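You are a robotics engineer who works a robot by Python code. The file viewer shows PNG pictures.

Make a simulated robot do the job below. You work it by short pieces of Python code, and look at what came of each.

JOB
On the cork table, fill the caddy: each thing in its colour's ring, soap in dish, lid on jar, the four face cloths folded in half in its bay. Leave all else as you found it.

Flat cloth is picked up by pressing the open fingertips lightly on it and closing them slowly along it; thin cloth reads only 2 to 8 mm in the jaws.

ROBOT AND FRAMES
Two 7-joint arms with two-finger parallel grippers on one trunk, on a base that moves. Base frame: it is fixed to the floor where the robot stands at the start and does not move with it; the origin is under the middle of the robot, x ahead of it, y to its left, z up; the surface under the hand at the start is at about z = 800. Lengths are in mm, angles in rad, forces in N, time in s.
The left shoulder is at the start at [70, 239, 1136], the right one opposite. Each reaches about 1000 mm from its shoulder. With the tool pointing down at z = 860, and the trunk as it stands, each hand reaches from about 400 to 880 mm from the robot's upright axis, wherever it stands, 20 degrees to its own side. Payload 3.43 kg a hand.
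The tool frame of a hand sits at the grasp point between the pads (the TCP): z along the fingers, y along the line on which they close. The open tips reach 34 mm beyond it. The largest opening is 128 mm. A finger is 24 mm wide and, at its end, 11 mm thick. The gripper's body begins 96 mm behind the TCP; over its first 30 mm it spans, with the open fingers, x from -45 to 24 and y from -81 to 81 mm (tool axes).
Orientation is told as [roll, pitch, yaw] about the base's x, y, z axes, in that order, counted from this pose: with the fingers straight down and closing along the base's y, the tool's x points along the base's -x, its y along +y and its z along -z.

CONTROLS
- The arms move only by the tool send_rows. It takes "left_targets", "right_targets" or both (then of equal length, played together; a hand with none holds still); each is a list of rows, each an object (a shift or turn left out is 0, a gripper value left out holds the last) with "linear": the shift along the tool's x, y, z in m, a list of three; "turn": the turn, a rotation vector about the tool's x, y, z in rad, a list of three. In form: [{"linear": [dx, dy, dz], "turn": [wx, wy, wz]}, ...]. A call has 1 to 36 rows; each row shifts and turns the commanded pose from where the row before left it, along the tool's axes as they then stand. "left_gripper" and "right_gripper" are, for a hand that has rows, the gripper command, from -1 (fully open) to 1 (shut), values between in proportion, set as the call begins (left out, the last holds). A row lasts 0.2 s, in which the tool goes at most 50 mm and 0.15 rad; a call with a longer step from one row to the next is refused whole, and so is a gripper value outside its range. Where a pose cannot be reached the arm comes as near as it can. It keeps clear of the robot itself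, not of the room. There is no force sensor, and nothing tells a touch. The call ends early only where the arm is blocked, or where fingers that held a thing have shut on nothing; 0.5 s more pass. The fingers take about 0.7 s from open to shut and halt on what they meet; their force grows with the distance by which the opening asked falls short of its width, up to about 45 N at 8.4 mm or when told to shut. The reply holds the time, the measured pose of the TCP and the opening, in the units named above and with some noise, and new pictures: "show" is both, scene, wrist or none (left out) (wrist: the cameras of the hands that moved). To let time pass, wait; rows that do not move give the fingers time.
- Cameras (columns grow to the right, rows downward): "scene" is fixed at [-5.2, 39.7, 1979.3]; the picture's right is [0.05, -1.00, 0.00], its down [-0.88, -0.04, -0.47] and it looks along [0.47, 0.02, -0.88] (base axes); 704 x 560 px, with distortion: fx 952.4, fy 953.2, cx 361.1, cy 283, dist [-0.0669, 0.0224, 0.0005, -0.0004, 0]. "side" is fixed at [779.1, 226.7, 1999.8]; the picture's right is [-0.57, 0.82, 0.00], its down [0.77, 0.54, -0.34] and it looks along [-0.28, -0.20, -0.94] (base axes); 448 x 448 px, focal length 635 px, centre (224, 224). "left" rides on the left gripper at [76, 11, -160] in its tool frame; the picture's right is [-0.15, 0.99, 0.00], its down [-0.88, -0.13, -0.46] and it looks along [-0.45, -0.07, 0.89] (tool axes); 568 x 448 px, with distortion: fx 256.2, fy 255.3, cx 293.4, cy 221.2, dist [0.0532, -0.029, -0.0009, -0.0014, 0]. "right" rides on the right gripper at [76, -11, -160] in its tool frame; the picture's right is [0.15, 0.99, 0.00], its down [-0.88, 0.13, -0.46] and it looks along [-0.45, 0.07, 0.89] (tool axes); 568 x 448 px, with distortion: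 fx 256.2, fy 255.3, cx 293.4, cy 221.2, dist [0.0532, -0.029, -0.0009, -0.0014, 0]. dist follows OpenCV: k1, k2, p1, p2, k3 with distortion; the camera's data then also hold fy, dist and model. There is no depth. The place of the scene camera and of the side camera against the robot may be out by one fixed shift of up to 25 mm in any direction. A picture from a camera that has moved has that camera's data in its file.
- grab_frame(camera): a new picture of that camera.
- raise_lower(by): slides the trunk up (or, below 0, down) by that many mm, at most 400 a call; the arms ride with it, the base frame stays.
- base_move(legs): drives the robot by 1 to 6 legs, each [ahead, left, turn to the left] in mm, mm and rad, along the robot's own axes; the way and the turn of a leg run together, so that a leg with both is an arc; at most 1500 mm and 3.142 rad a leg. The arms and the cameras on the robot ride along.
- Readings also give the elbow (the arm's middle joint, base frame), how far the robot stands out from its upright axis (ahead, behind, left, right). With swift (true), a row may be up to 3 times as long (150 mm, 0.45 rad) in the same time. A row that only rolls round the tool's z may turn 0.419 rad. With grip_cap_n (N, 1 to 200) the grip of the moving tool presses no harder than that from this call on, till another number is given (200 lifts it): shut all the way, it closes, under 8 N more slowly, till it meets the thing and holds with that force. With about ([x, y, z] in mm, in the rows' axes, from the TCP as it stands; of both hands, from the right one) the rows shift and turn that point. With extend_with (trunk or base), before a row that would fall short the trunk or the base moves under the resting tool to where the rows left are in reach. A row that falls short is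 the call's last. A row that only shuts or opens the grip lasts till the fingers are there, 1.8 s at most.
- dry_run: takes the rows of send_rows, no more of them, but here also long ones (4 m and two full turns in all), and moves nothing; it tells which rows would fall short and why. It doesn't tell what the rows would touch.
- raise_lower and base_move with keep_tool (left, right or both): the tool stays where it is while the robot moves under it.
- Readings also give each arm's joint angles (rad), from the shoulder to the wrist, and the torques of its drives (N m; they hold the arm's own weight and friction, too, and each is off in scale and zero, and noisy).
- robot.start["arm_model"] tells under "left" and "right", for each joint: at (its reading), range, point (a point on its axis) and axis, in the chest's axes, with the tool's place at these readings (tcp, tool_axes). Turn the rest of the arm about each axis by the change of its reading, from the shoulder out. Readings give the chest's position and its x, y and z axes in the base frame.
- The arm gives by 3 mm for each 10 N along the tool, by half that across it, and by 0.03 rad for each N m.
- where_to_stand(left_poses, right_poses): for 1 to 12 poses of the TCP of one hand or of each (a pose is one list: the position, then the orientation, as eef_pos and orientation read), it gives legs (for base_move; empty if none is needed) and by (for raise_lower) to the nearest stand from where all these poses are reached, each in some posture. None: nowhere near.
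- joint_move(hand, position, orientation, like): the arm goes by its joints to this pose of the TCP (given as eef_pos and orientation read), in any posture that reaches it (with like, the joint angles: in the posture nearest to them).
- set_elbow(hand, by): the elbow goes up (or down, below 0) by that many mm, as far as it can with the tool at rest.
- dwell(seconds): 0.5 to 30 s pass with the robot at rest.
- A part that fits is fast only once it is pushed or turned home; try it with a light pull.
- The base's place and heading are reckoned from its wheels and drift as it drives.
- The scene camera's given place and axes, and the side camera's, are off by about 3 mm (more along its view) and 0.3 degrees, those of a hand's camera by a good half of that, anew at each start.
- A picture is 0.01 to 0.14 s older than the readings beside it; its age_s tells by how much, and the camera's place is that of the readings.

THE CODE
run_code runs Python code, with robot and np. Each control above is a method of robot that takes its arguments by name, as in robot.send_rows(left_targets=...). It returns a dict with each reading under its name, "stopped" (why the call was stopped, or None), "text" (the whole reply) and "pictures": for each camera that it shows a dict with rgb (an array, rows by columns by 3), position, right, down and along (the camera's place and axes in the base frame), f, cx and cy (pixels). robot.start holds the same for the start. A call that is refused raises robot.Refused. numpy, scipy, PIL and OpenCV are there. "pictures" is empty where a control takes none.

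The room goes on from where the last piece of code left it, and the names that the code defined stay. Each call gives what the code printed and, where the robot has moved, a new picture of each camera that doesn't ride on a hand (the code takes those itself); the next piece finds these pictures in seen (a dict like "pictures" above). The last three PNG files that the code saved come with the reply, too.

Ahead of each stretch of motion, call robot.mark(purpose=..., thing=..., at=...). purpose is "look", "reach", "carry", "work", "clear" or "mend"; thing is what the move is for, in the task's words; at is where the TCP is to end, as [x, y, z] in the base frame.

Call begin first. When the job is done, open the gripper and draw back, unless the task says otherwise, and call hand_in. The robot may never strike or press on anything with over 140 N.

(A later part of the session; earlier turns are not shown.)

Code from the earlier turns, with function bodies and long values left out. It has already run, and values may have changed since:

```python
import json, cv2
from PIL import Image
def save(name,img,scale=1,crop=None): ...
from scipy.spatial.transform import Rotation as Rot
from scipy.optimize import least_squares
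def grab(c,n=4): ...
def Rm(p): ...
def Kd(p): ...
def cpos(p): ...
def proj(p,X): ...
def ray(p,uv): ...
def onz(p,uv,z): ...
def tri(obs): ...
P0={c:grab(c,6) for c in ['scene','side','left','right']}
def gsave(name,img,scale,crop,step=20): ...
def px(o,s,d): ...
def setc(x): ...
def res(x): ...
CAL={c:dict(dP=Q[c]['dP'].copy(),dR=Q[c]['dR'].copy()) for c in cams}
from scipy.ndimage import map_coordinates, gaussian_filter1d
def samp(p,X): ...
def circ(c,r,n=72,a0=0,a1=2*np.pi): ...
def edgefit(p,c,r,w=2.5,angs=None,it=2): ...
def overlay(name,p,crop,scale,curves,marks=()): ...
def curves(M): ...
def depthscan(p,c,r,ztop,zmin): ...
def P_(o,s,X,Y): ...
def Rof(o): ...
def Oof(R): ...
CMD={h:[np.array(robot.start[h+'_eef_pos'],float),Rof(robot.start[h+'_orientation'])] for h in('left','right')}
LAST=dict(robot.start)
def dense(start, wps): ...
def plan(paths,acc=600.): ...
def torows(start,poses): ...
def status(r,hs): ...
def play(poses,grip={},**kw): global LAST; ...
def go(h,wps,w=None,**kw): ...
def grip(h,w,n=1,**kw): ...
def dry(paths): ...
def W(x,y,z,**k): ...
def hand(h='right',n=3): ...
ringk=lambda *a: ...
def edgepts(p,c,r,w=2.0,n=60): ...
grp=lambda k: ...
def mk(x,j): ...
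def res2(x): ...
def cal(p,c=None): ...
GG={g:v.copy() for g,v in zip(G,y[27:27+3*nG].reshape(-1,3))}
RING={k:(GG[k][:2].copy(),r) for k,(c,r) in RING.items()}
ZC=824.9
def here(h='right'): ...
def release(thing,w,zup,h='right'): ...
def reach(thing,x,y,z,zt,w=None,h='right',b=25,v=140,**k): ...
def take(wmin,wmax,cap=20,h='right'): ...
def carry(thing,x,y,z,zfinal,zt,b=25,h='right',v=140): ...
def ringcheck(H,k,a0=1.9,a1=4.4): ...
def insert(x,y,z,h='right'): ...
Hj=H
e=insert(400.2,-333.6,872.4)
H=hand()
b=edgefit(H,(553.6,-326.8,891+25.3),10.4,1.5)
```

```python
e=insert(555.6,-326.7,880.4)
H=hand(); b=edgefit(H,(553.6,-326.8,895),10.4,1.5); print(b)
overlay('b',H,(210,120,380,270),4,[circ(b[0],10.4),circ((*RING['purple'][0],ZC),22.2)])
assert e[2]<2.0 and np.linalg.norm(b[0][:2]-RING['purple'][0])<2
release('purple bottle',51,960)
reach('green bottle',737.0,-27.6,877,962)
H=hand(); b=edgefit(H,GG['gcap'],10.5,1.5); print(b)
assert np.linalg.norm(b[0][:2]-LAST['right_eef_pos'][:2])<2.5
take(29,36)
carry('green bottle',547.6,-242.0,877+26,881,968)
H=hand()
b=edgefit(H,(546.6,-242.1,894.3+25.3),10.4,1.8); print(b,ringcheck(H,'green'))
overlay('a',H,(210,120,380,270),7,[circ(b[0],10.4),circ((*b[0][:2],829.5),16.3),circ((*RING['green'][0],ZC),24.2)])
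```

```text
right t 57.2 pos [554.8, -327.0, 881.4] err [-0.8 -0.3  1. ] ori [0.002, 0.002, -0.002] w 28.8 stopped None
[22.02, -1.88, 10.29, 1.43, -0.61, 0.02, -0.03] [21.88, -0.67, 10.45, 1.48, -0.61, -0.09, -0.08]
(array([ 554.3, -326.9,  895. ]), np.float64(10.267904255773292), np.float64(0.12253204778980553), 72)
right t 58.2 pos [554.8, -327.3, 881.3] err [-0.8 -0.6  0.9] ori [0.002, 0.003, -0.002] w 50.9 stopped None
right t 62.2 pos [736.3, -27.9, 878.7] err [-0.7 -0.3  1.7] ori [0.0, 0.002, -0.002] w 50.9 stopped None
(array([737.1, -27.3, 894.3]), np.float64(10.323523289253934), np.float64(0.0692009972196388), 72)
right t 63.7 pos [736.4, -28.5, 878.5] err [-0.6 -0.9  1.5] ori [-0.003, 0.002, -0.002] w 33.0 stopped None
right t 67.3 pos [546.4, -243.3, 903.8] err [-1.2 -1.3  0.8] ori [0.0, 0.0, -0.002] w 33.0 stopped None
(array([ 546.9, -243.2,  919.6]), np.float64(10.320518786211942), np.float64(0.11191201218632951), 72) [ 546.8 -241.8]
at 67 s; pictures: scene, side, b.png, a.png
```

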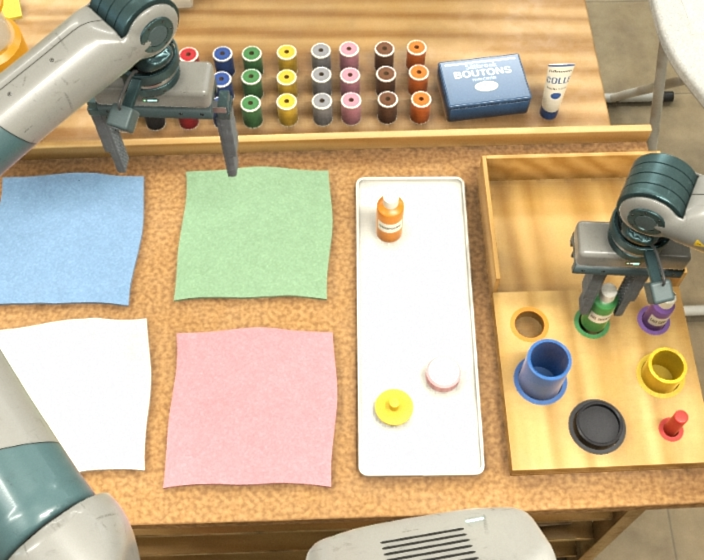

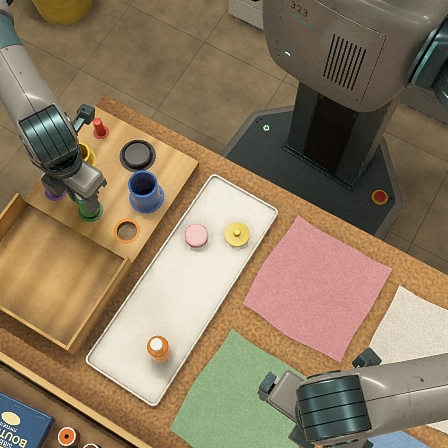

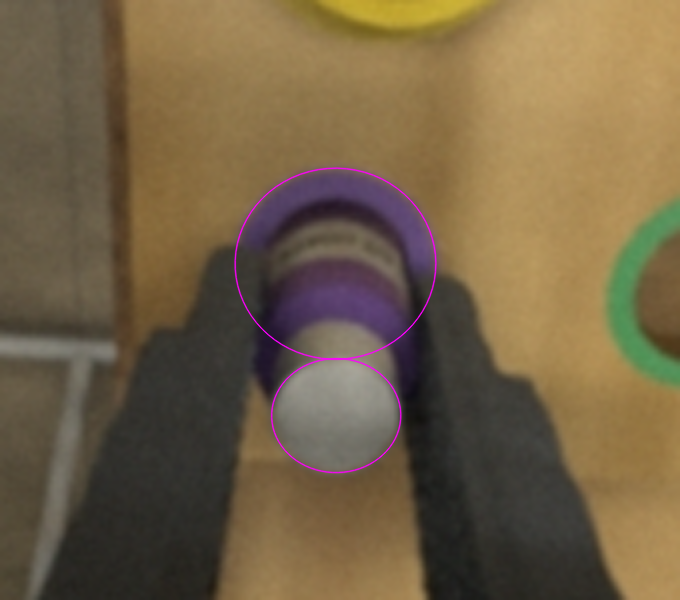

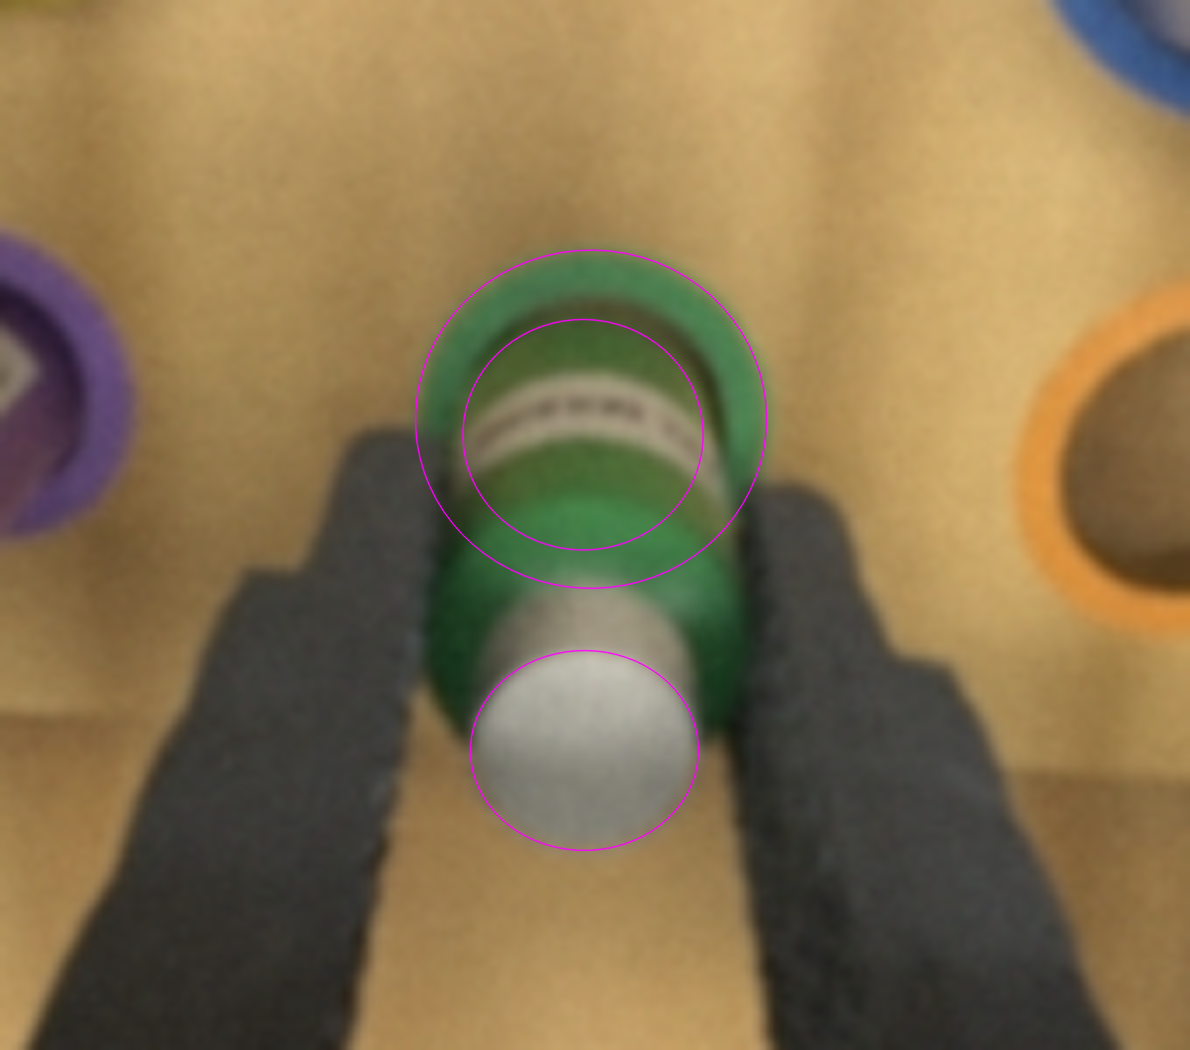

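```python
e=insert(547.5,-240.8,881.5)
H=hand(); b=edgefit(H,(546.6,-242.1,898.3),10.4,1.5); print(b)
overlay('b',H,(210,120,380,270),4,[circ(b[0],10.4),circ((*RING['green'][0],ZC),24.2)])
assert e[2]<2.0 and np.linalg.norm(b[0][:2]-RING['green'][0])<2
release('green bottle',54,962)
reach('orange bottle',688.9,36.2,879,965)
H=hand(); b=edgefit(H,GG['ocap'],10.5,1.5); print(b)
assert np.linalg.norm(b[0][:2]-LAST['right_eef_pos'][:2])<2.5
take(33,40)
carry('orange bottle',540.6,-156.8,879+26,883,970)
H=hand()
b=edgefit(H,(539.6,-157.4,897.3+25.3),10.4,1.8); print(b,ringcheck(H,'orange'))
overlay('a',H,(210,120,380,270),7,[circ(b[0],10.4),circ((*b[0][:2],829.5),18.3),circ((*RING['orange'][0],ZC),26.3)])
```

```text
right t 68.6 pos [546.1, -240.9, 882.6] err [-1.4 -0.1  1.1] ori [0.0, 0.0, -0.002] w 33.0 stopped None
[23.63, -2.07, 10.28, 1.15, -0.6, -0.09, -0.02] [24.61, -0.88, 10.11, 2.02, -0.61, -0.15, 0.02]
(array([ 546.7, -240.9,  898.3]), np.float64(10.267443474009724), np.float64(0.11703568118811614), 72)
right t 69.1 pos [547.1, -240.8, 882.7] err [-0.4  0.   1.2] ori [0.0, 0.002, -0.002] w 53.8 stopped None
right t 73.2 pos [687.9, 36.0, 880.0] err [-1.  -0.2  1. ] ori [-0.002, 0.002, -0.002] w 53.8 stopped None
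(array([687.7,  36. , 897.3]), np.float64(10.070239147604338), np.float64(0.13013340340196589), 72)
right t 74.6 pos [688.4, 35.8, 880.7] err [-0.5 -0.4  1.7] ori [-0.005, -0.002, -0.002] w 37.1 stopped None
right t 78.0 pos [539.6, -157.6, 905.8] err [-1.  -0.8  0.8] ori [-0.002, 0.0, -0.002] w 36.8 stopped None
(array([ 539. , -157.5,  922.6]), np.float64(10.207459166074573), np.float64(0.0970685018514521), 72) [ 539.6 -157.4]
at 78 s; pictures: scene, side, b.png, a.png
```

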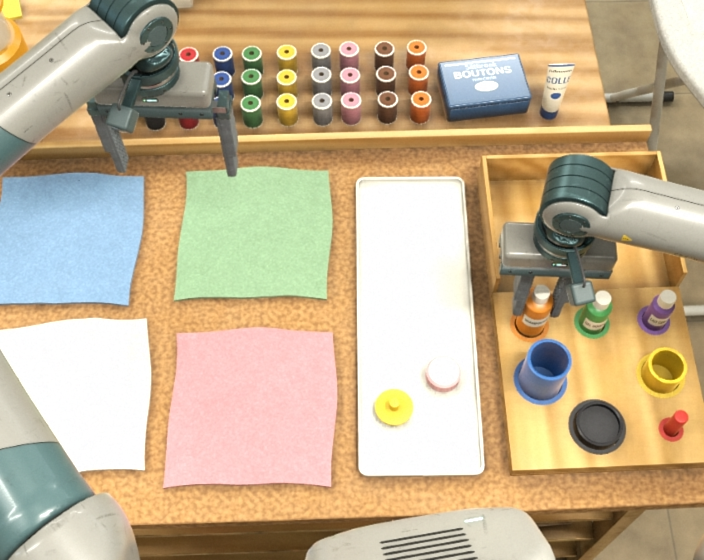

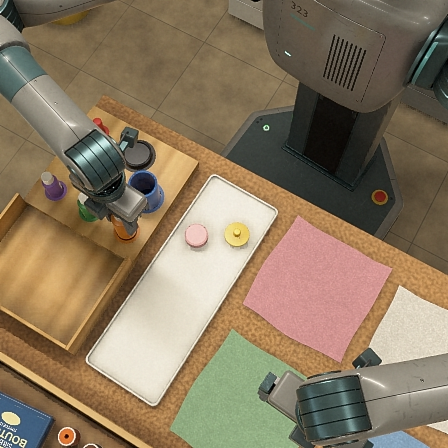

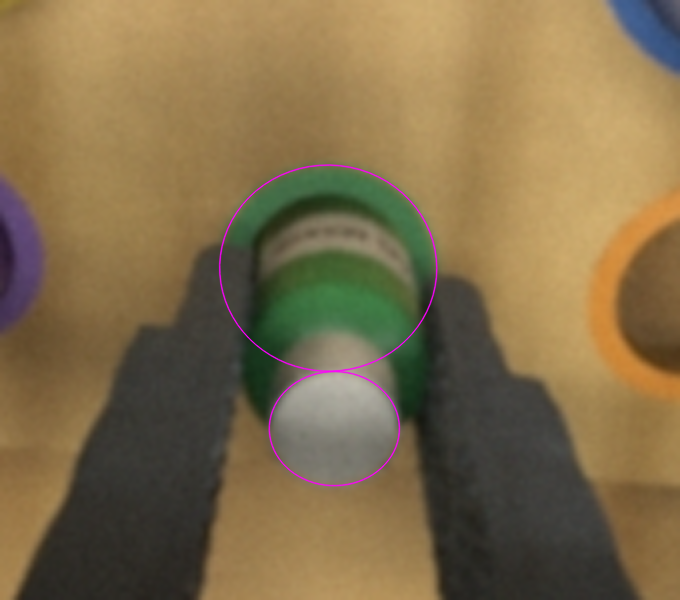

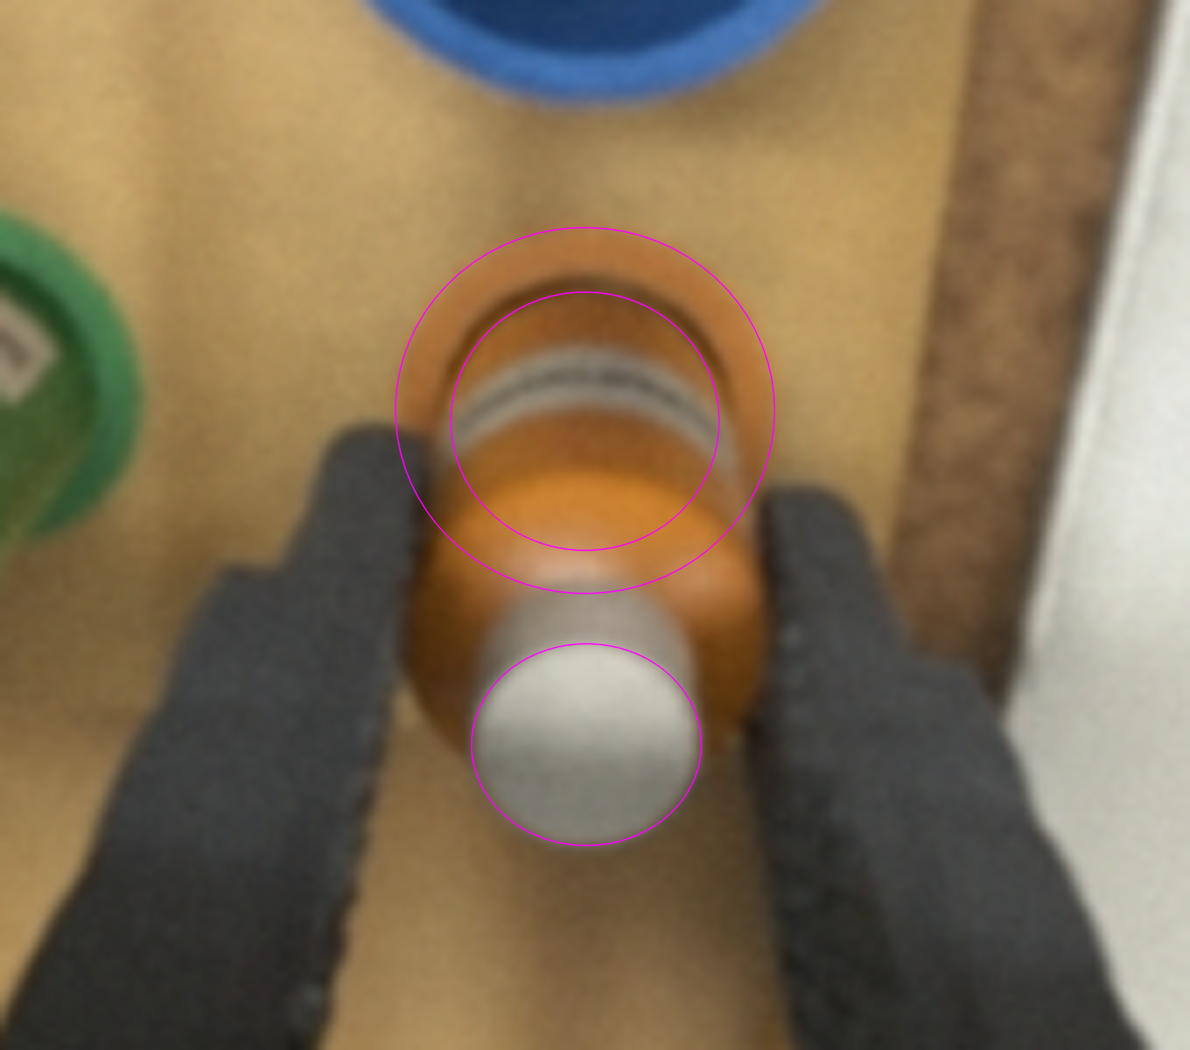

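```python
e=insert(541.1,-156.9,883.5)
H=hand(); b=edgefit(H,(539.6,-157.4,901.3),10.4,1.5); print(b)
overlay('b',H,(210,120,380,270),4,[circ(b[0],10.4),circ((*RING['orange'][0],ZC),26.3)])
assert e[2]<2.0 and np.linalg.norm(b[0][:2]-RING['orange'][0])<2
release('orange bottle',58,965)
print(edgefit(Hj,(466.2,-42.4,821),20,1.5),edgefit(Hj,(466.2,-42.4,819),22,1.5))
reach('soap',467.3,-42.1,845,965)
H=hand()
overlay('a',H,(180,80,420,300),5,[circ((466.5,-42.3,821),20),circ((466.5,-42.3,806),22),circ(GG['lid'],24.6)])
```

```text
right t 79.1 pos [540.9, -156.9, 885.3] err [-0.2  0.   1.8] ori [0.0, 0.0, -0.002] w 36.8 stopped None
[25.79, -2.09, 10.41, 1.08, -0.53, -0.03, -0.1] [25.48, -1.37, 10.22, 1.86, -0.61, -0.11, -0.03]
(array([ 540.9, -156.8,  901.3]), np.float64(10.29449750001285), np.float64(0.0913517514639306), 72)
right t 79.6 pos [540.9, -156.6, 884.4] err [-0.2  0.3  0.9] ori [0.0, 0.0, -0.002] w 57.9 stopped None
(array([467.8, -43.4, 821. ]), np.float64(20.280218620815404), np.float64(0.0707631040606227), 72) (array([467. , -42.3, 819. ]), np.float64(22.281548753058143), np.float64(0.2357877186726487), 72)
right t 82.4 pos [466.6, -41.6, 846.5] err [-0.7  0.5  1.5] ori [-0.002, 0.0, -0.002] w 57.9 stopped None
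at 82 s; pictures: scene, side, b.png, a.png
```

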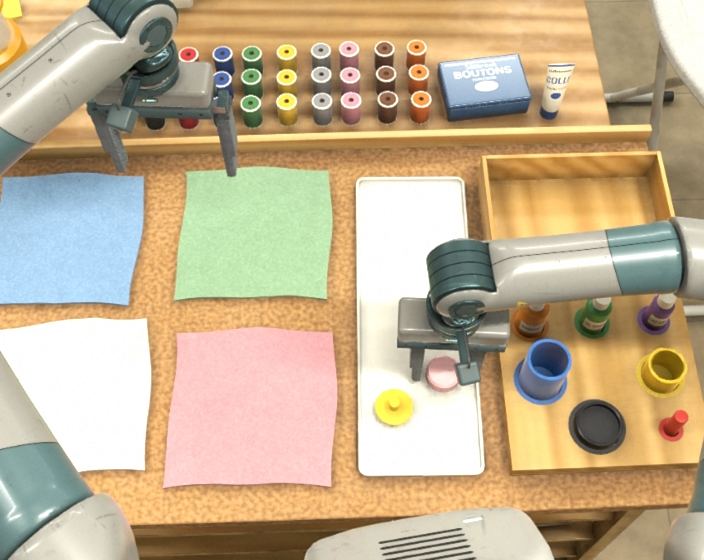

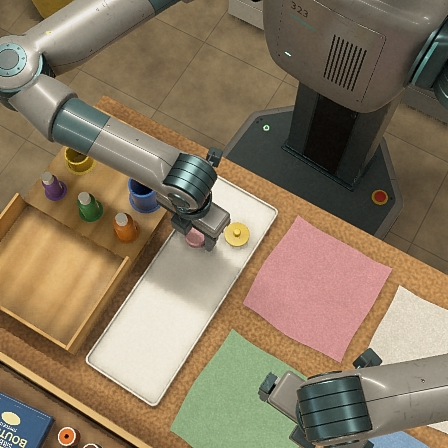

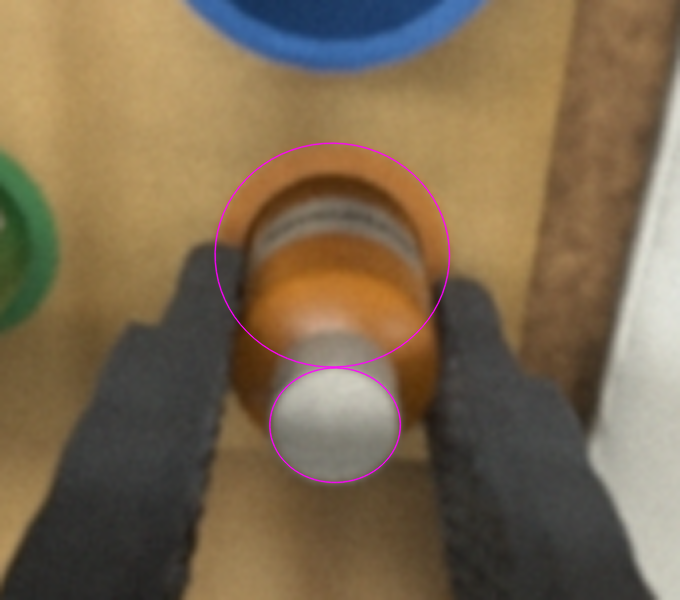

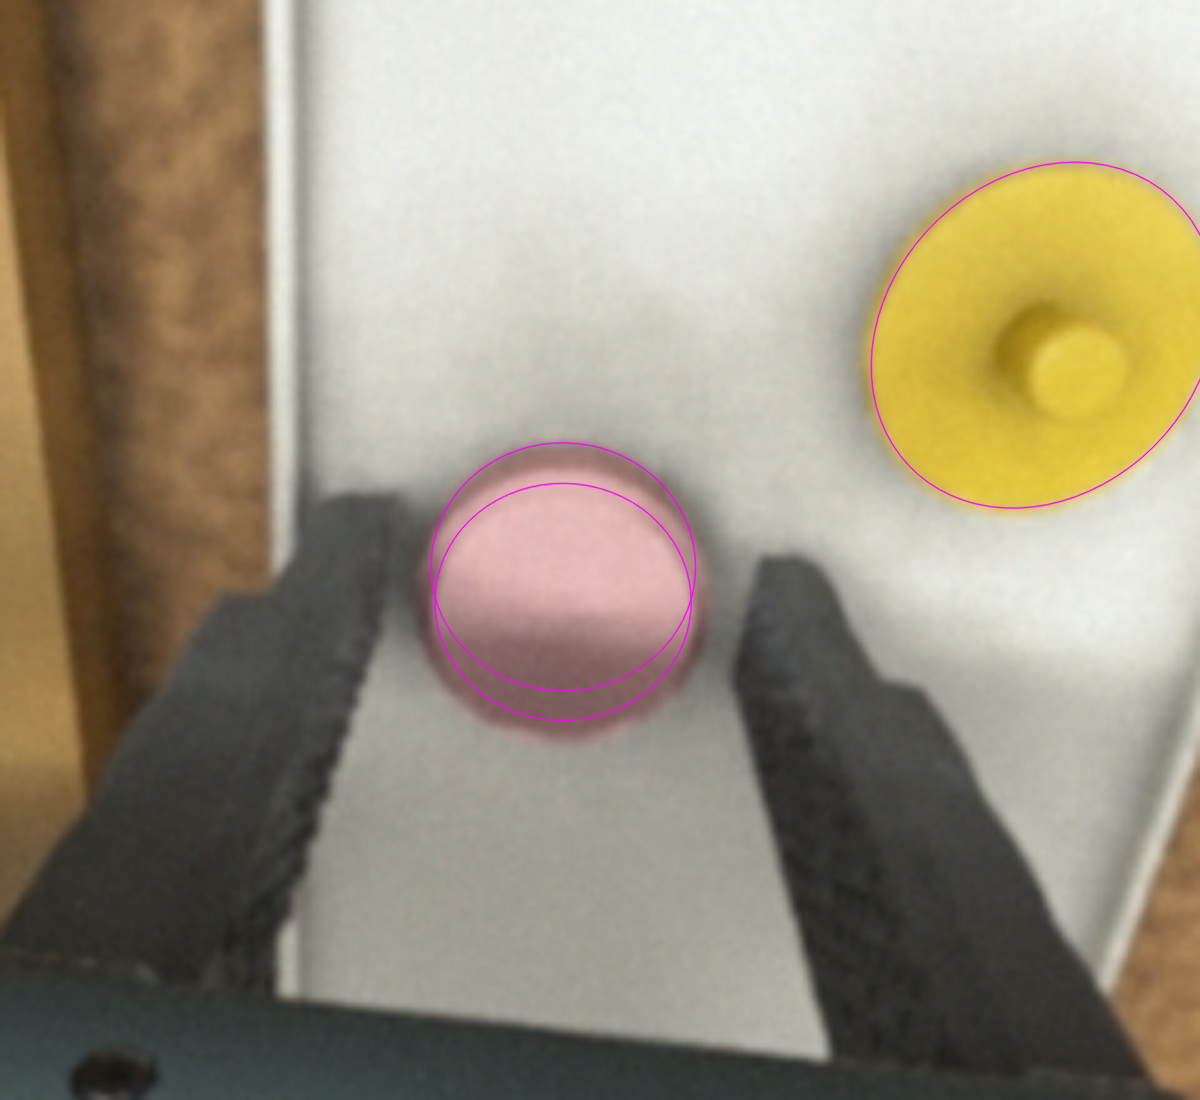

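```python
Hs=H
take(40,48,cap=15)
carry('soap',399.5,-239.2,874,874,958,v=100)
H=hand()
overlay('a',H,(180,80,420,300),5,[circ((398.7,-239.3,838.5),29.7),circ((398.7,-239.3,851),22)])
```

```text
right t 84.0 pos [466.4, -42.2, 846.5] err [-0.9 -0.1  1.5] ori [0.002, -0.002, -0.002] w 44.8 stopped None
right t 85.8 pos [442.3, -112.6, 958.9] err [ 42.8 126.6  84.9] ori [0.0, 0.0, 0.0] w 30.1 stopped stopped in row 6 (right hand): the held thing left the tool; the commanded pose is now the measured one
t: 85.8
left_eef_pos: [657.9, 307.2, 1025.3]
left_orientation: [-0.002, 0.002, 0.0]
left_width: 128.0
left_joint angles: [1.799, 0.77, -1.588, 1.529, 1.728, -1.717, 0.77]
left_joint torques: [23.69, -3.56, 10.32, 1.8, -0.11, -0.02, 0.03]
left_elbow: [392.0, 514.0, 1210.0]
right_eef_pos: [442.3, -112.6, 958.9]
right_orientation: [0.0, 0.0, 0.0]
right_width: 30.1
right_joint angles: [1.674, 0.592, -1.496, 2.265, -1.424, 1.616, -1.461]
right_joint torques: [23.55, -1.17, 9.24, -0.12, -0.54, -0.07, -0.09]
right_elbow: [442.0, -451.0, 1177.0]
right joints allow a turn about the tool's z of: [4.538, -1.571]
trunk travel left (down, up): [-616.0, 324.0]
robot x, y, heading: [3.0, 2.5, -0.001]
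stands out: [710.0, 300.0, 590.0, 520.0]
chest position: [5.0, 1.0, 1135.3]
chest axes: [[1.0, 0.0001, -0.0044], [-0.0001, 1.0, -0.0008], [0.0044, 0.0008, 1.0]]
stopped in row 6 (right hand): the held thing left the tool; the commanded pose is now the measured one
Traceback (most recent call last):
  File "code24", line 4, in <module>
    carry('soap',399.5,-239.2,874,874,958,v=100)
    ~~~~~^^^^^^^^^^^^^^^^^^^^^^^^^^^^^^^^^^^^^^^
  File "code14", line 7, in carry
    return go(h,[W(p[0],p[1],zt,b=b),W(x,y,zt,b=b),W(x,y,z,v=v)])
  File "code8", line 63, in go
    def go(h,wps,w=None,**kw): return play(plan({h:wps}),{} if w is None else {h:w},**kw)
                                      ~~~~^^^^^^^^^^^^^^^^^^^^^^^^^^^^^^^^^^^^^^^^^^^^^^^
  File "code8", line 61, in play
    status(r,hs); print(r['text']); raise RuntimeError('stopped')
                                    ^^^^^^^^^^^^^^^^^^^^^^^^^^^^^
RuntimeError: stopped
at 86 s; pictures: scene, side
```

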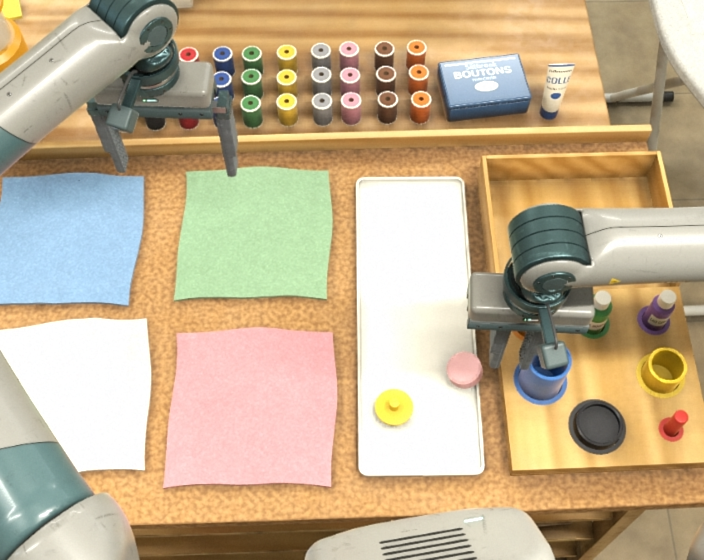

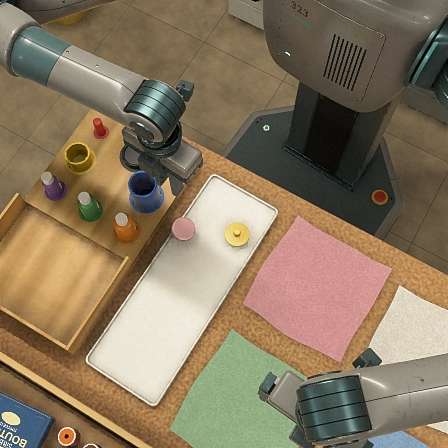

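```python
def sync(h):
    r=robot.grab_frame(camera=h); 
    return r
r=robot.grab_frame(camera='right'); print([k for k in r])
CMD['right']=[np.array([442.3,-112.6,958.9]),Rof([0,0,0])]
H=hand(n=5); S=cal(grab('scene',5)); D=cal(grab('side',5))
gsave('a',H['rgb'],5,(250,60,480,290),10)
i1=overlay(None,S,(430,335,500,405),8,[]); i2=overlay(None,D,(163,205,207,249),12.73,[])
Image.fromarray(np.hstack([i1[:560],i2[:560]])).save('b.png')
print(H['position'],r.get('right_width'))
```

```text
['stopped', 'text', 'taken', 'pictures']
[ 366.1 -124.1 1117.7] None
at 87 s; pictures: a.png, b.png
```

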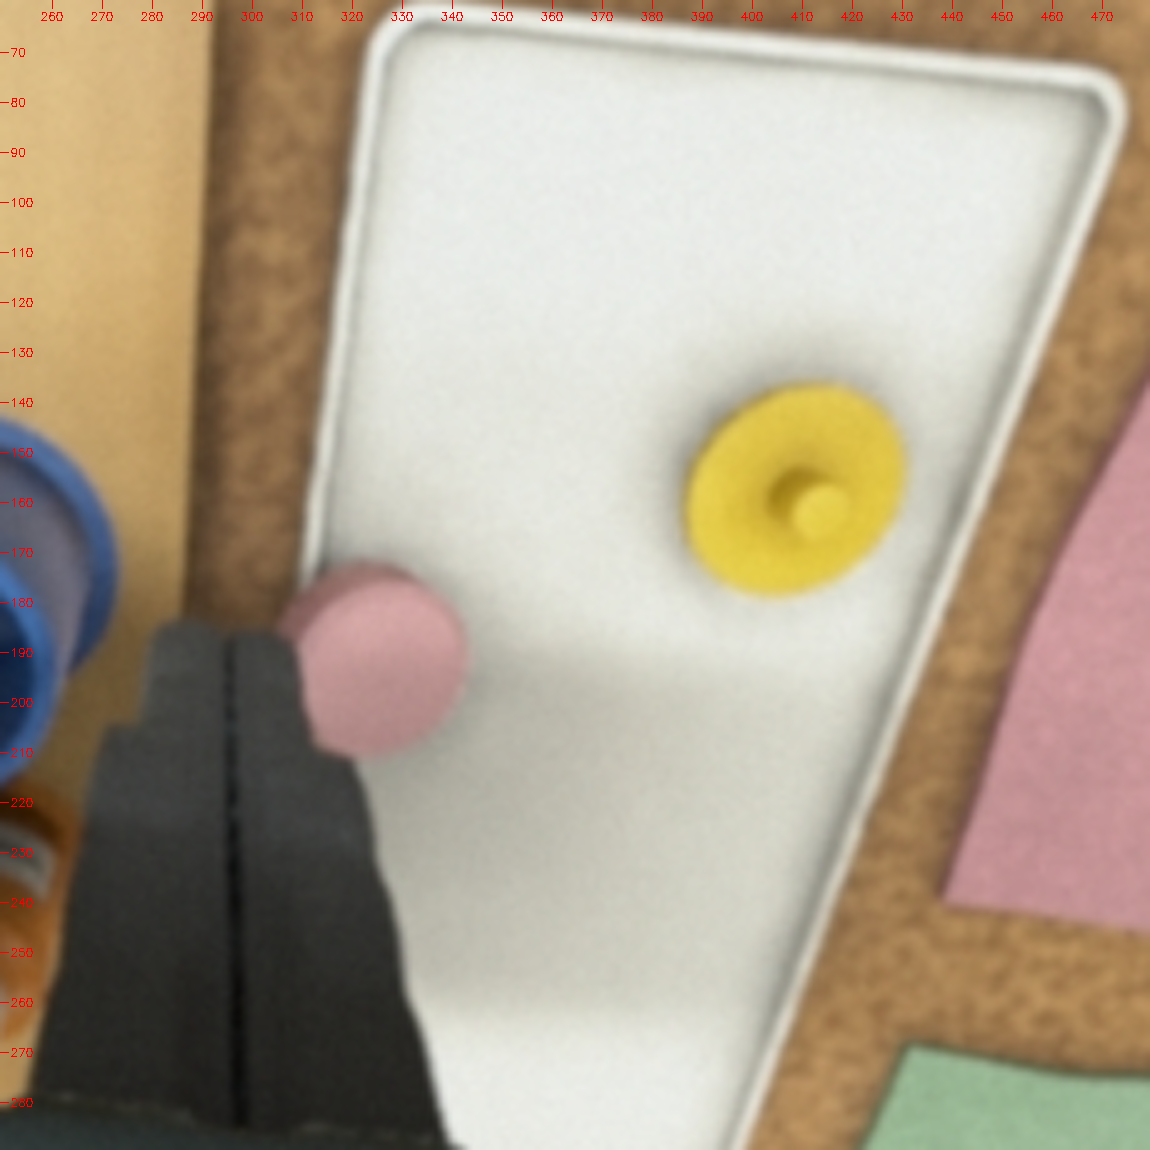

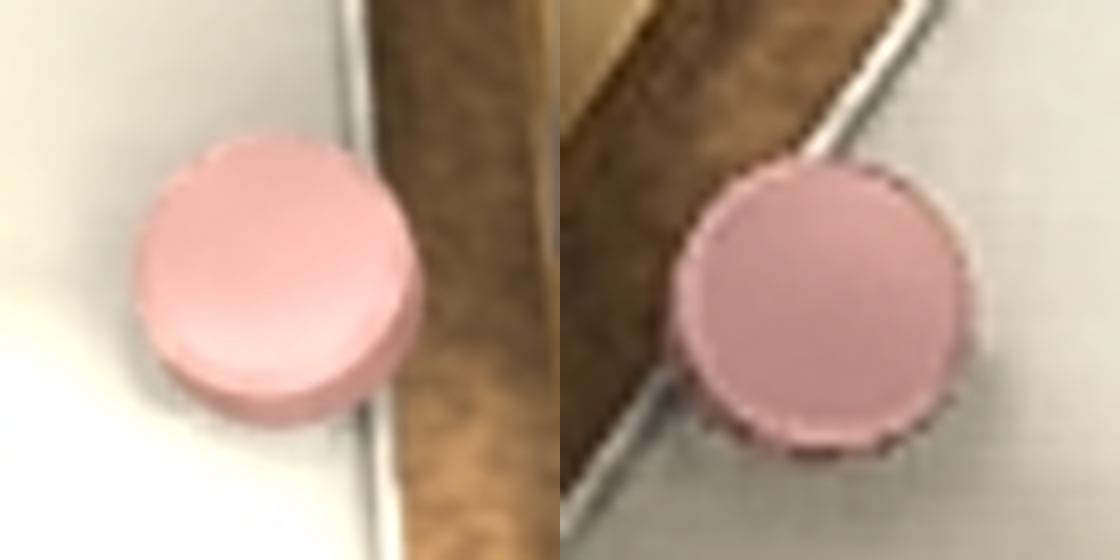

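```python
def pinkedge(p,c,rad=34):
    im=p['rgb'].astype(np.float32); u=proj(p,c)[0]; R_=rad*p['f']/np.linalg.norm(np.array(c)-cpos(p))*1.1
    m=(im[...,0]-im[...,1]+0.8*(im[...,2]-im[...,1]))/(im.sum(2)/3+20)
    pts=[]
    for a in np.linspace(0,2*np.pi,72,endpoint=False):
        rs=np.arange(R_*.45,R_,.1); X=u[0]+rs*np.cos(a); Y=u[1]+rs*np.sin(a)
        v=map_coordinates(m,[Y,X],order=1); g=gaussian_filter1d(v,6,order=1,mode='nearest'); i=g.argmin()
        pts.append([X[i],Y[i]])
    return np.array(pts)
def soappts(c,n,T,r,bv):
    n=n/np.linalg.norm(n); e1=np.cross(n,[0,1,0]); e1/=np.linalg.norm(e1); e2=np.cross(n,e1); a=np.linspace(0,2*np.pi,60)
    ring=np.outer(np.cos(a),e1)+np.outer(np.sin(a),e2)
    return [c+ring*rr+n*zz for rr,zz in[(r-bv,T/2),(r,T/2-bv),(r,-T/2+bv),(r-bv,-T/2)]]
def sil(p,rings,pts):
    hull=cv2.convexHull(proj(p,np.vstack(rings)).astype(np.float32))
    return np.array([cv2.pointPolygonTest(hull,(float(a),float(b)),True) for a,b in pts])
old=[cal(P0['right']),Hj,Hs,cal(P0['side'])]; old[0]['dP']=CAL['right']['dP']
Eo=[pinkedge(p,[466.8,-42.3,814]) for p in old]
f=lambda v:np.concatenate([sil(p,soappts(v[:3],np.array([0,0,1.]),v[3],v[4],2.5),e) for p,e in zip(old,Eo)])
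so=least_squares(f,[466.8,-42.3,814,19,22.3],loss='cauchy',f_scale=.5,diff_step=None,x_scale=1,jac=lambda v:np.stack([(f(v+d*.2)-f(v-d*.2))/.4 for d in np.eye(5)],1)); print(so.x,np.median(abs(so.fun)))
c0=tri([(S,P_((430,335),8,280,280)),(D,P_((163,205),12.73,262,306)),(H,P_((250,60),5,372,660))]); print(c0)
new=[H,S,D]; En=[pinkedge(p,c0[0]) for p in new]
f=lambda v:np.concatenate([sil(p,soappts(v[:3],np.array([v[3]/30,v[4]/30,1.]),so.x[3],so.x[4],2.5),e) for p,e in zip(new,En)])
sn=least_squares(f,[*c0[0],0,7],loss='cauchy',f_scale=.5,jac=lambda v:np.stack([(f(v+d*.2)-f(v-d*.2))/.4 for d in np.eye(5)],1)); print(sn.x,np.degrees(np.arctan(sn.x[3:]/30)),np.median(abs(sn.fun)))
rg=soappts(sn.x[:3],np.array([sn.x[3]/30,sn.x[4]/30,1.]),so.x[3],so.x[4],2.5)
i0=overlay(None,H,(295,160,355,220),8,[rg[0],rg[2]]); i1=overlay(None,S,(435,340,495,400),8,[rg[0],rg[2]]); i2=overlay(None,D,(164,208,204,248),12,[rg[0],rg[2]])
rg0=soappts(so.x[:3],np.array([0,0,1.]),so.x[3],so.x[4],2.5)
row2=[]
for p in old[:3]:
    u=proj(p,so.x[:3])[0].astype(int); row2.append(overlay(None,p,(u[0]-40,u[1]-40,u[0]+40,u[1]+40),6,[rg0[0],rg0[2]]))
Image.fromarray(np.vstack([np.hstack([i0,i1,i2]),np.hstack(row2)])).save('a.png')
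print('tray corner',tri([(H,P_((250,60),5,390,18)),(cal(P0['side']),P_((0,110),4,855,259))]))
```

```text
[467.1 -42.4 815.3  18.4  22.9] 0.16845665197667592
(array([471.5, -70.1, 820. ]), [array([-0.4,  0.1]), array([-0. , -0.1]), array([-0.3,  0.1])])
[472.  -70.3 819.   -2.2   5.7] [-4.2 10.7] 0.2874254995597245
tray corner (array([338.2, -92.1, 807.8]), [array([ 0.3, -0.4]), array([-0.2,  0.1])])
at 87 s; pictures: a.png
```

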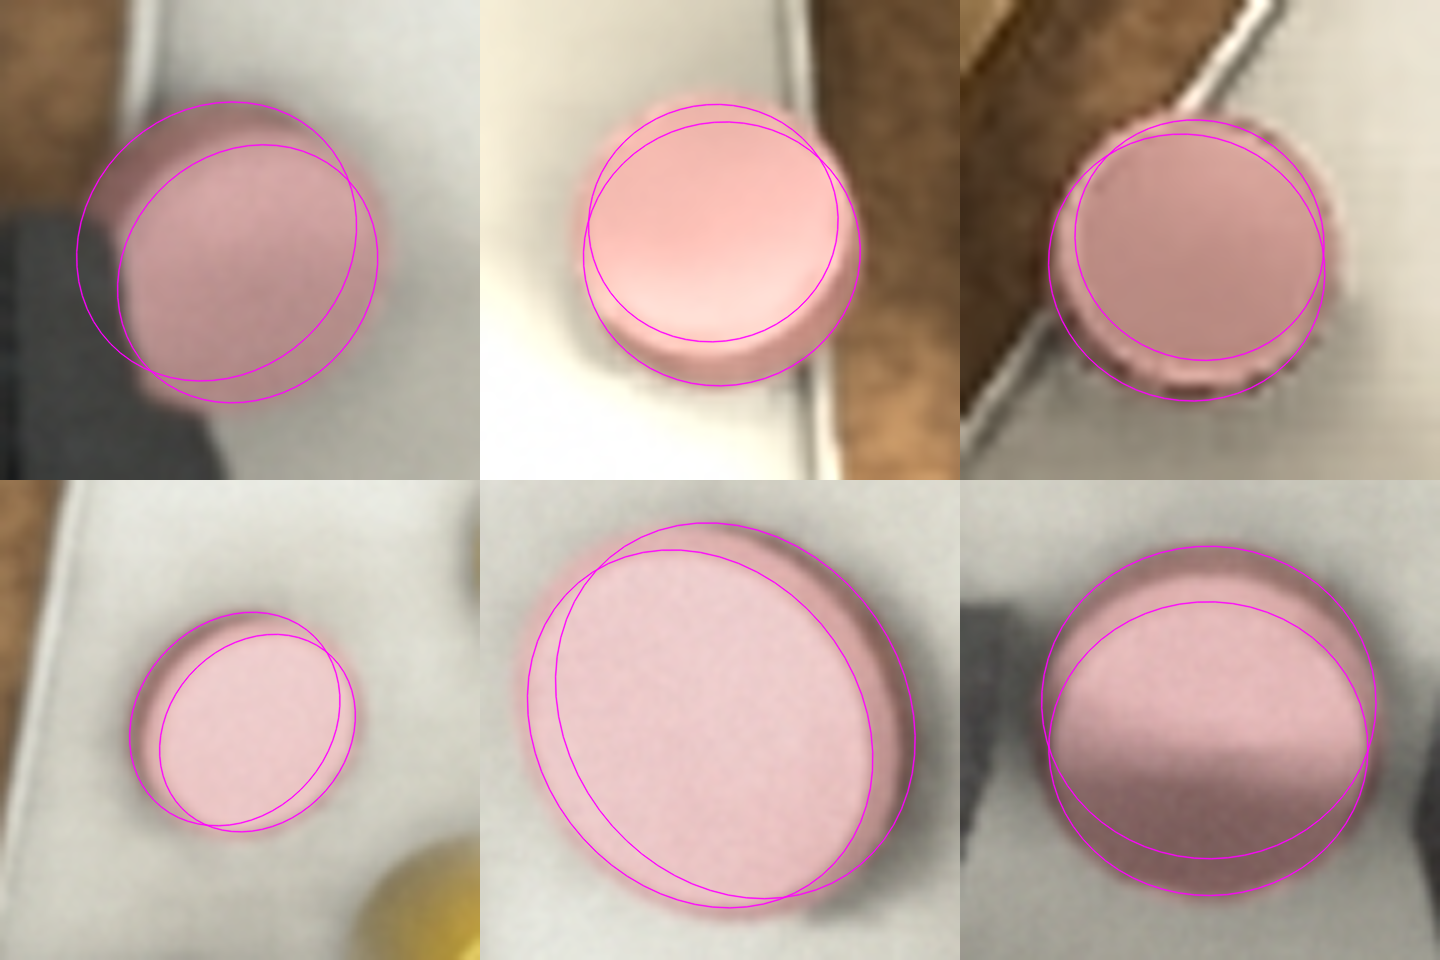

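```python
hp=np.pi/2
def dry2(L,Rr):
    args={}
    for h,ws in (('left',L),('right',Rr)):
        if ws: args[h+'_targets']=torows(CMD[h],[(np.array(w[:3],float),Rof(w[3:])) for w in ws])
    return robot.dry_run(**args)['text']
for sep in (150,165,180):
    print(sep,'same way',dry2([[682,320,1000,0,0,-hp],[682,235+sep/2,900,0,0,-hp],[682,235+sep/2,836,0,0,-hp],[682,235+sep/2,1020,0,0,-hp],[690,-235+sep/2,1020,0,0,-hp],[690,-235+sep/2,850,0,0,-hp]],
               [[600,0,1000,0,0,-hp],[682,235-sep/2,900,0,0,-hp],[682,235-sep/2,836,0,0,-hp],[682,235-sep/2,1020,0,0,-hp],[690,-235-sep/2,1020,0,0,-hp],[690,-235-sep/2,850,0,0,-hp]]))
for yr in (-hp,hp):
  for nm,pts in dict(all=[(682,235),(413,209),(655,505),(420,467),(650,-238),(730,-232)],blue=[(655,505)],white=[(420,467)],green=[(682,235),(650,-238),(730,-232)]).items():
    try:
        r=robot.where_to_stand(left_poses=[[a,b+82,840,0,0,-hp] for a,b in pts],right_poses=[[a,b-82,840,0,0,yr] for a,b in pts]); print(yr,nm,r['text'])
    except Exception as e: print(e)
```

```text
150 same way every row is in reach
165 same way every row is in reach
180 same way every row is in reach
-1.5707963267948966 all legs: None
by: None
-1.5707963267948966 blue legs: [[0.0, 450.0, 0.0]]
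by: 0.0
-1.5707963267948966 white legs: [[0.0, 150.0, 0.0]]
by: 0.0
-1.5707963267948966 green legs: None
by: None
1.5707963267948966 all legs: None
by: None
1.5707963267948966 blue legs: [[0.0, 450.0, 0.0]]
by: 0.0
1.5707963267948966 white legs: [[0.0, 150.0, 0.0]]
by: 0.0
1.5707963267948966 green legs: None
by: None
at 87 s; pictures: scene, side
```

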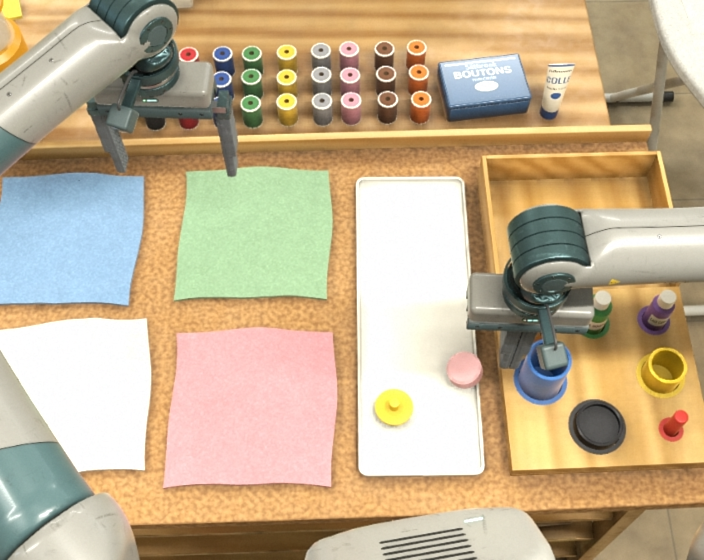

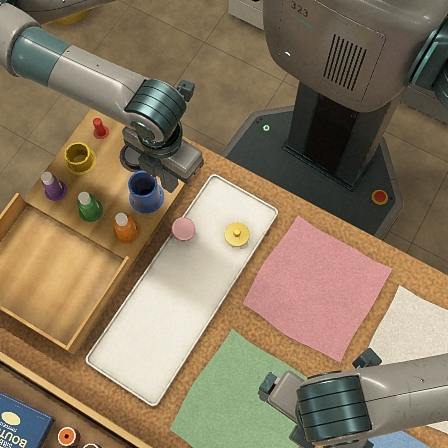

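```python
Rs_=Rot.from_euler('x',-11,degrees=True).as_matrix()@Rof([0,0,-hp+0.04]); n_=-Rs_[:,2]
pg=np.array([472.7,-65.3,843.2])
robot.mark(purpose='mend',thing='soap',at=pg.tolist())
go('right',[dict(p=pg+n_*75,R=Rs_,b=30),dict(p=pg,v=100)],w=62)
H=hand()
overlay('a',H,(180,80,420,300),5,[rg[0],rg[2]])
```

```text
right t 91.4 pos [472.8, -65.4, 842.9] err [ 0.1 -0.1 -0.3] ori [-0.007, -0.192, -1.527] w 62.1 stopped None
at 91 s; pictures: scene, side, a.png
```

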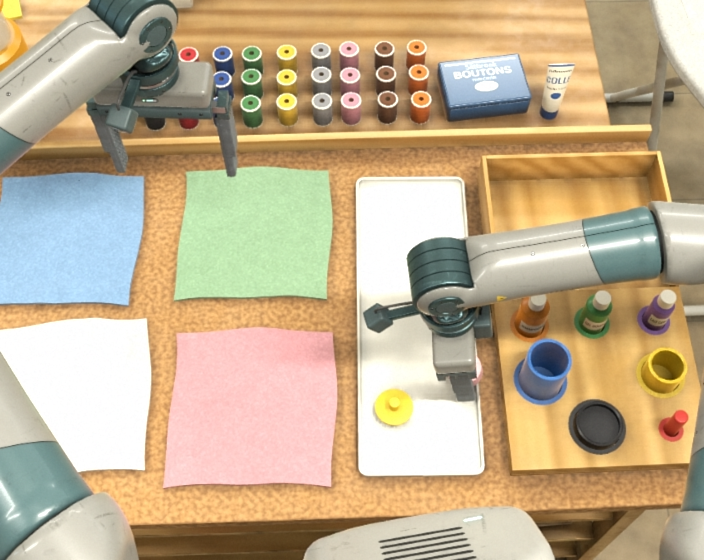

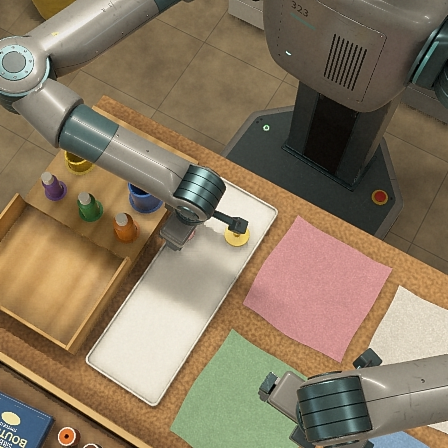

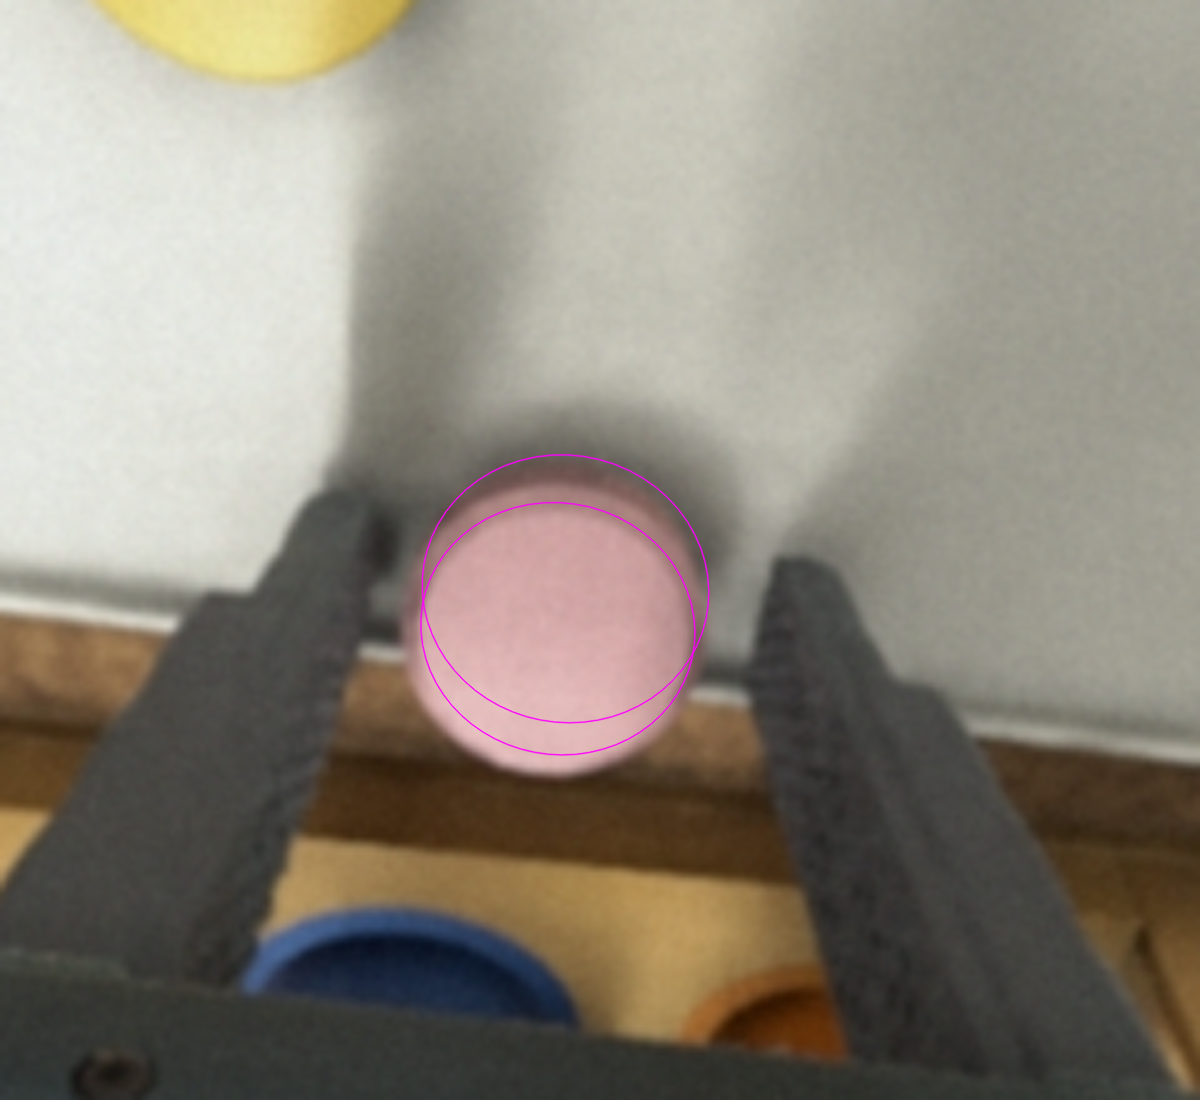

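```python
Ha=H
take(40,48,cap=28)
Hb=hand()
robot.mark(purpose='carry',thing='soap',at=[399.0,-239.2,874])
go('right',[dict(p=here()+[0,3,20],o=[0,0,-hp+0.04],v=70)])
Hc=hand()
Image.fromarray(np.hstack([overlay(None,p,(240,140,350,260),4,[]) for p in (Ha,Hb,Hc)])).save('a.png')
```

```text
right t 92.6 pos [472.8, -65.2, 843.2] err [0.1 0.1 0. ] ori [-0.01, -0.194, -1.527] w 44.5 stopped None
right t 94.2 pos [472.2, -62.9, 863.0] err [-0.5 -0.6 -0.2] ori [0.004, 0.0, -1.529] w 44.5 stopped None
at 94 s; pictures: scene, side, a.png
```

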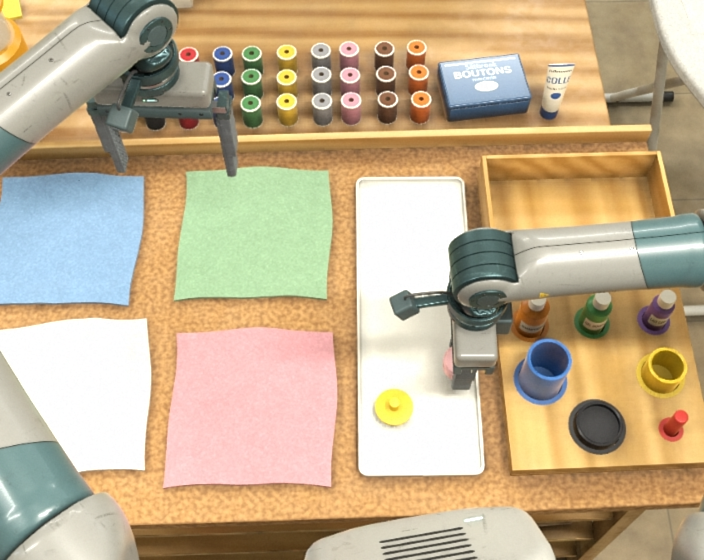

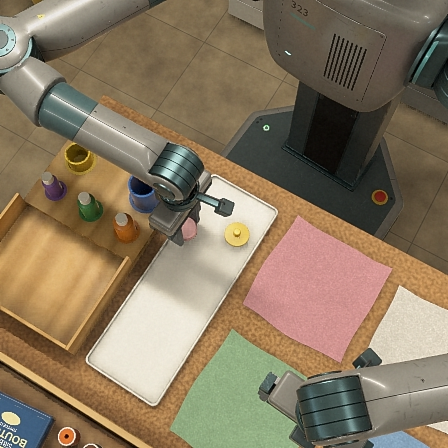

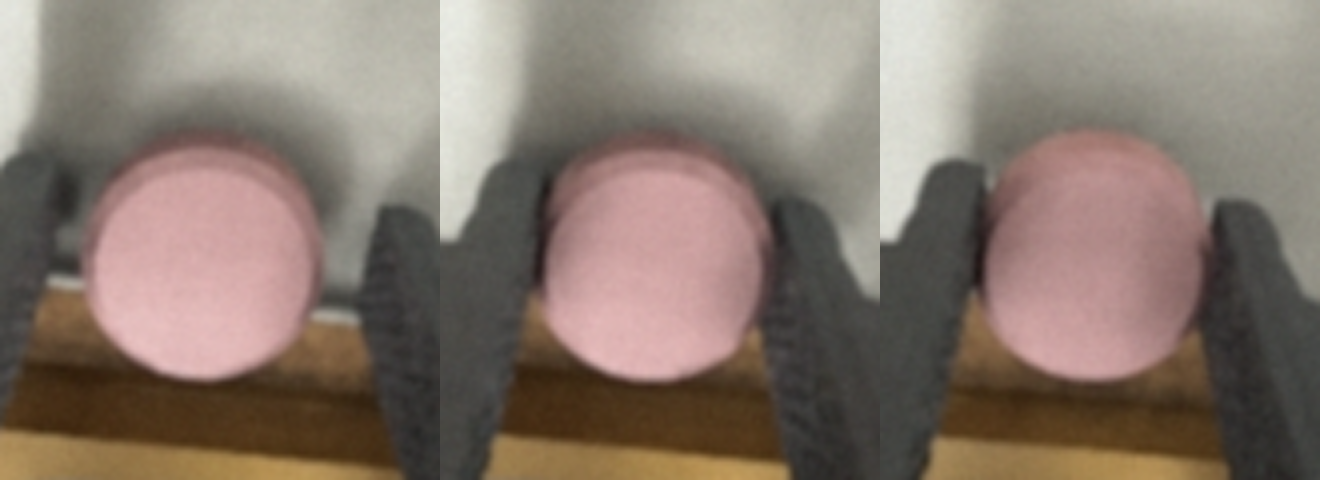

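```python
Hd=hand(n=6)
def toolpose(p,h='right'):
    # tool pose from camera pose
    Rc=np.array([p['right'],p['down'],p['along']]); p0=P0[h]; Rc0=np.array([p0['right'],p0['down'],p0['along']]); Rt0=Rof(robot.start[h+'_orientation'])
    Rt=Rc.T@Rc0@Rt0; off=Rt0.T@(p0['position']-np.array(robot.start[h+'_eef_pos'])); return p['position']-Rt@off,Rt
for nm,p in (('a',Ha),('b',Hb),('c',Hc),('d',Hd)):
    tp,Rt=toolpose(p); e=pinkedge(p,tp+Rt@[0,0,26])
    f=lambda v:sil(p,soappts(tp+Rt@v[:3],Rt@np.array([v[3]/30,0,-1.]),18.4,22.9,2.5),e)
    s_=least_squares(f,[0,0,26,0.],loss='cauchy',f_scale=.5,jac=lambda v:np.stack([(f(v+d*.2)-f(v-d*.2))/.4 for d in np.eye(4)],1)); print(nm,s_.x,np.median(abs(s_.fun)))
Image.fromarray(np.hstack([overlay(None,p,(250,160,340,250),5,[]) for p in (Hb,Hc,Hd)])).save('a.png')
```

```text
a [ 0.7 -2.  16.6  3.1] 0.4022060201937556
b [ 1.4 -0.5 15.6  3.9] 0.4543025555332357
c [ 1.1 -0.2 17.2  4.2] 0.49569091172750285
d [ 1.2 -0.1 16.7  3.8] 0.6071335092281922
at 94 s; pictures: a.png
```

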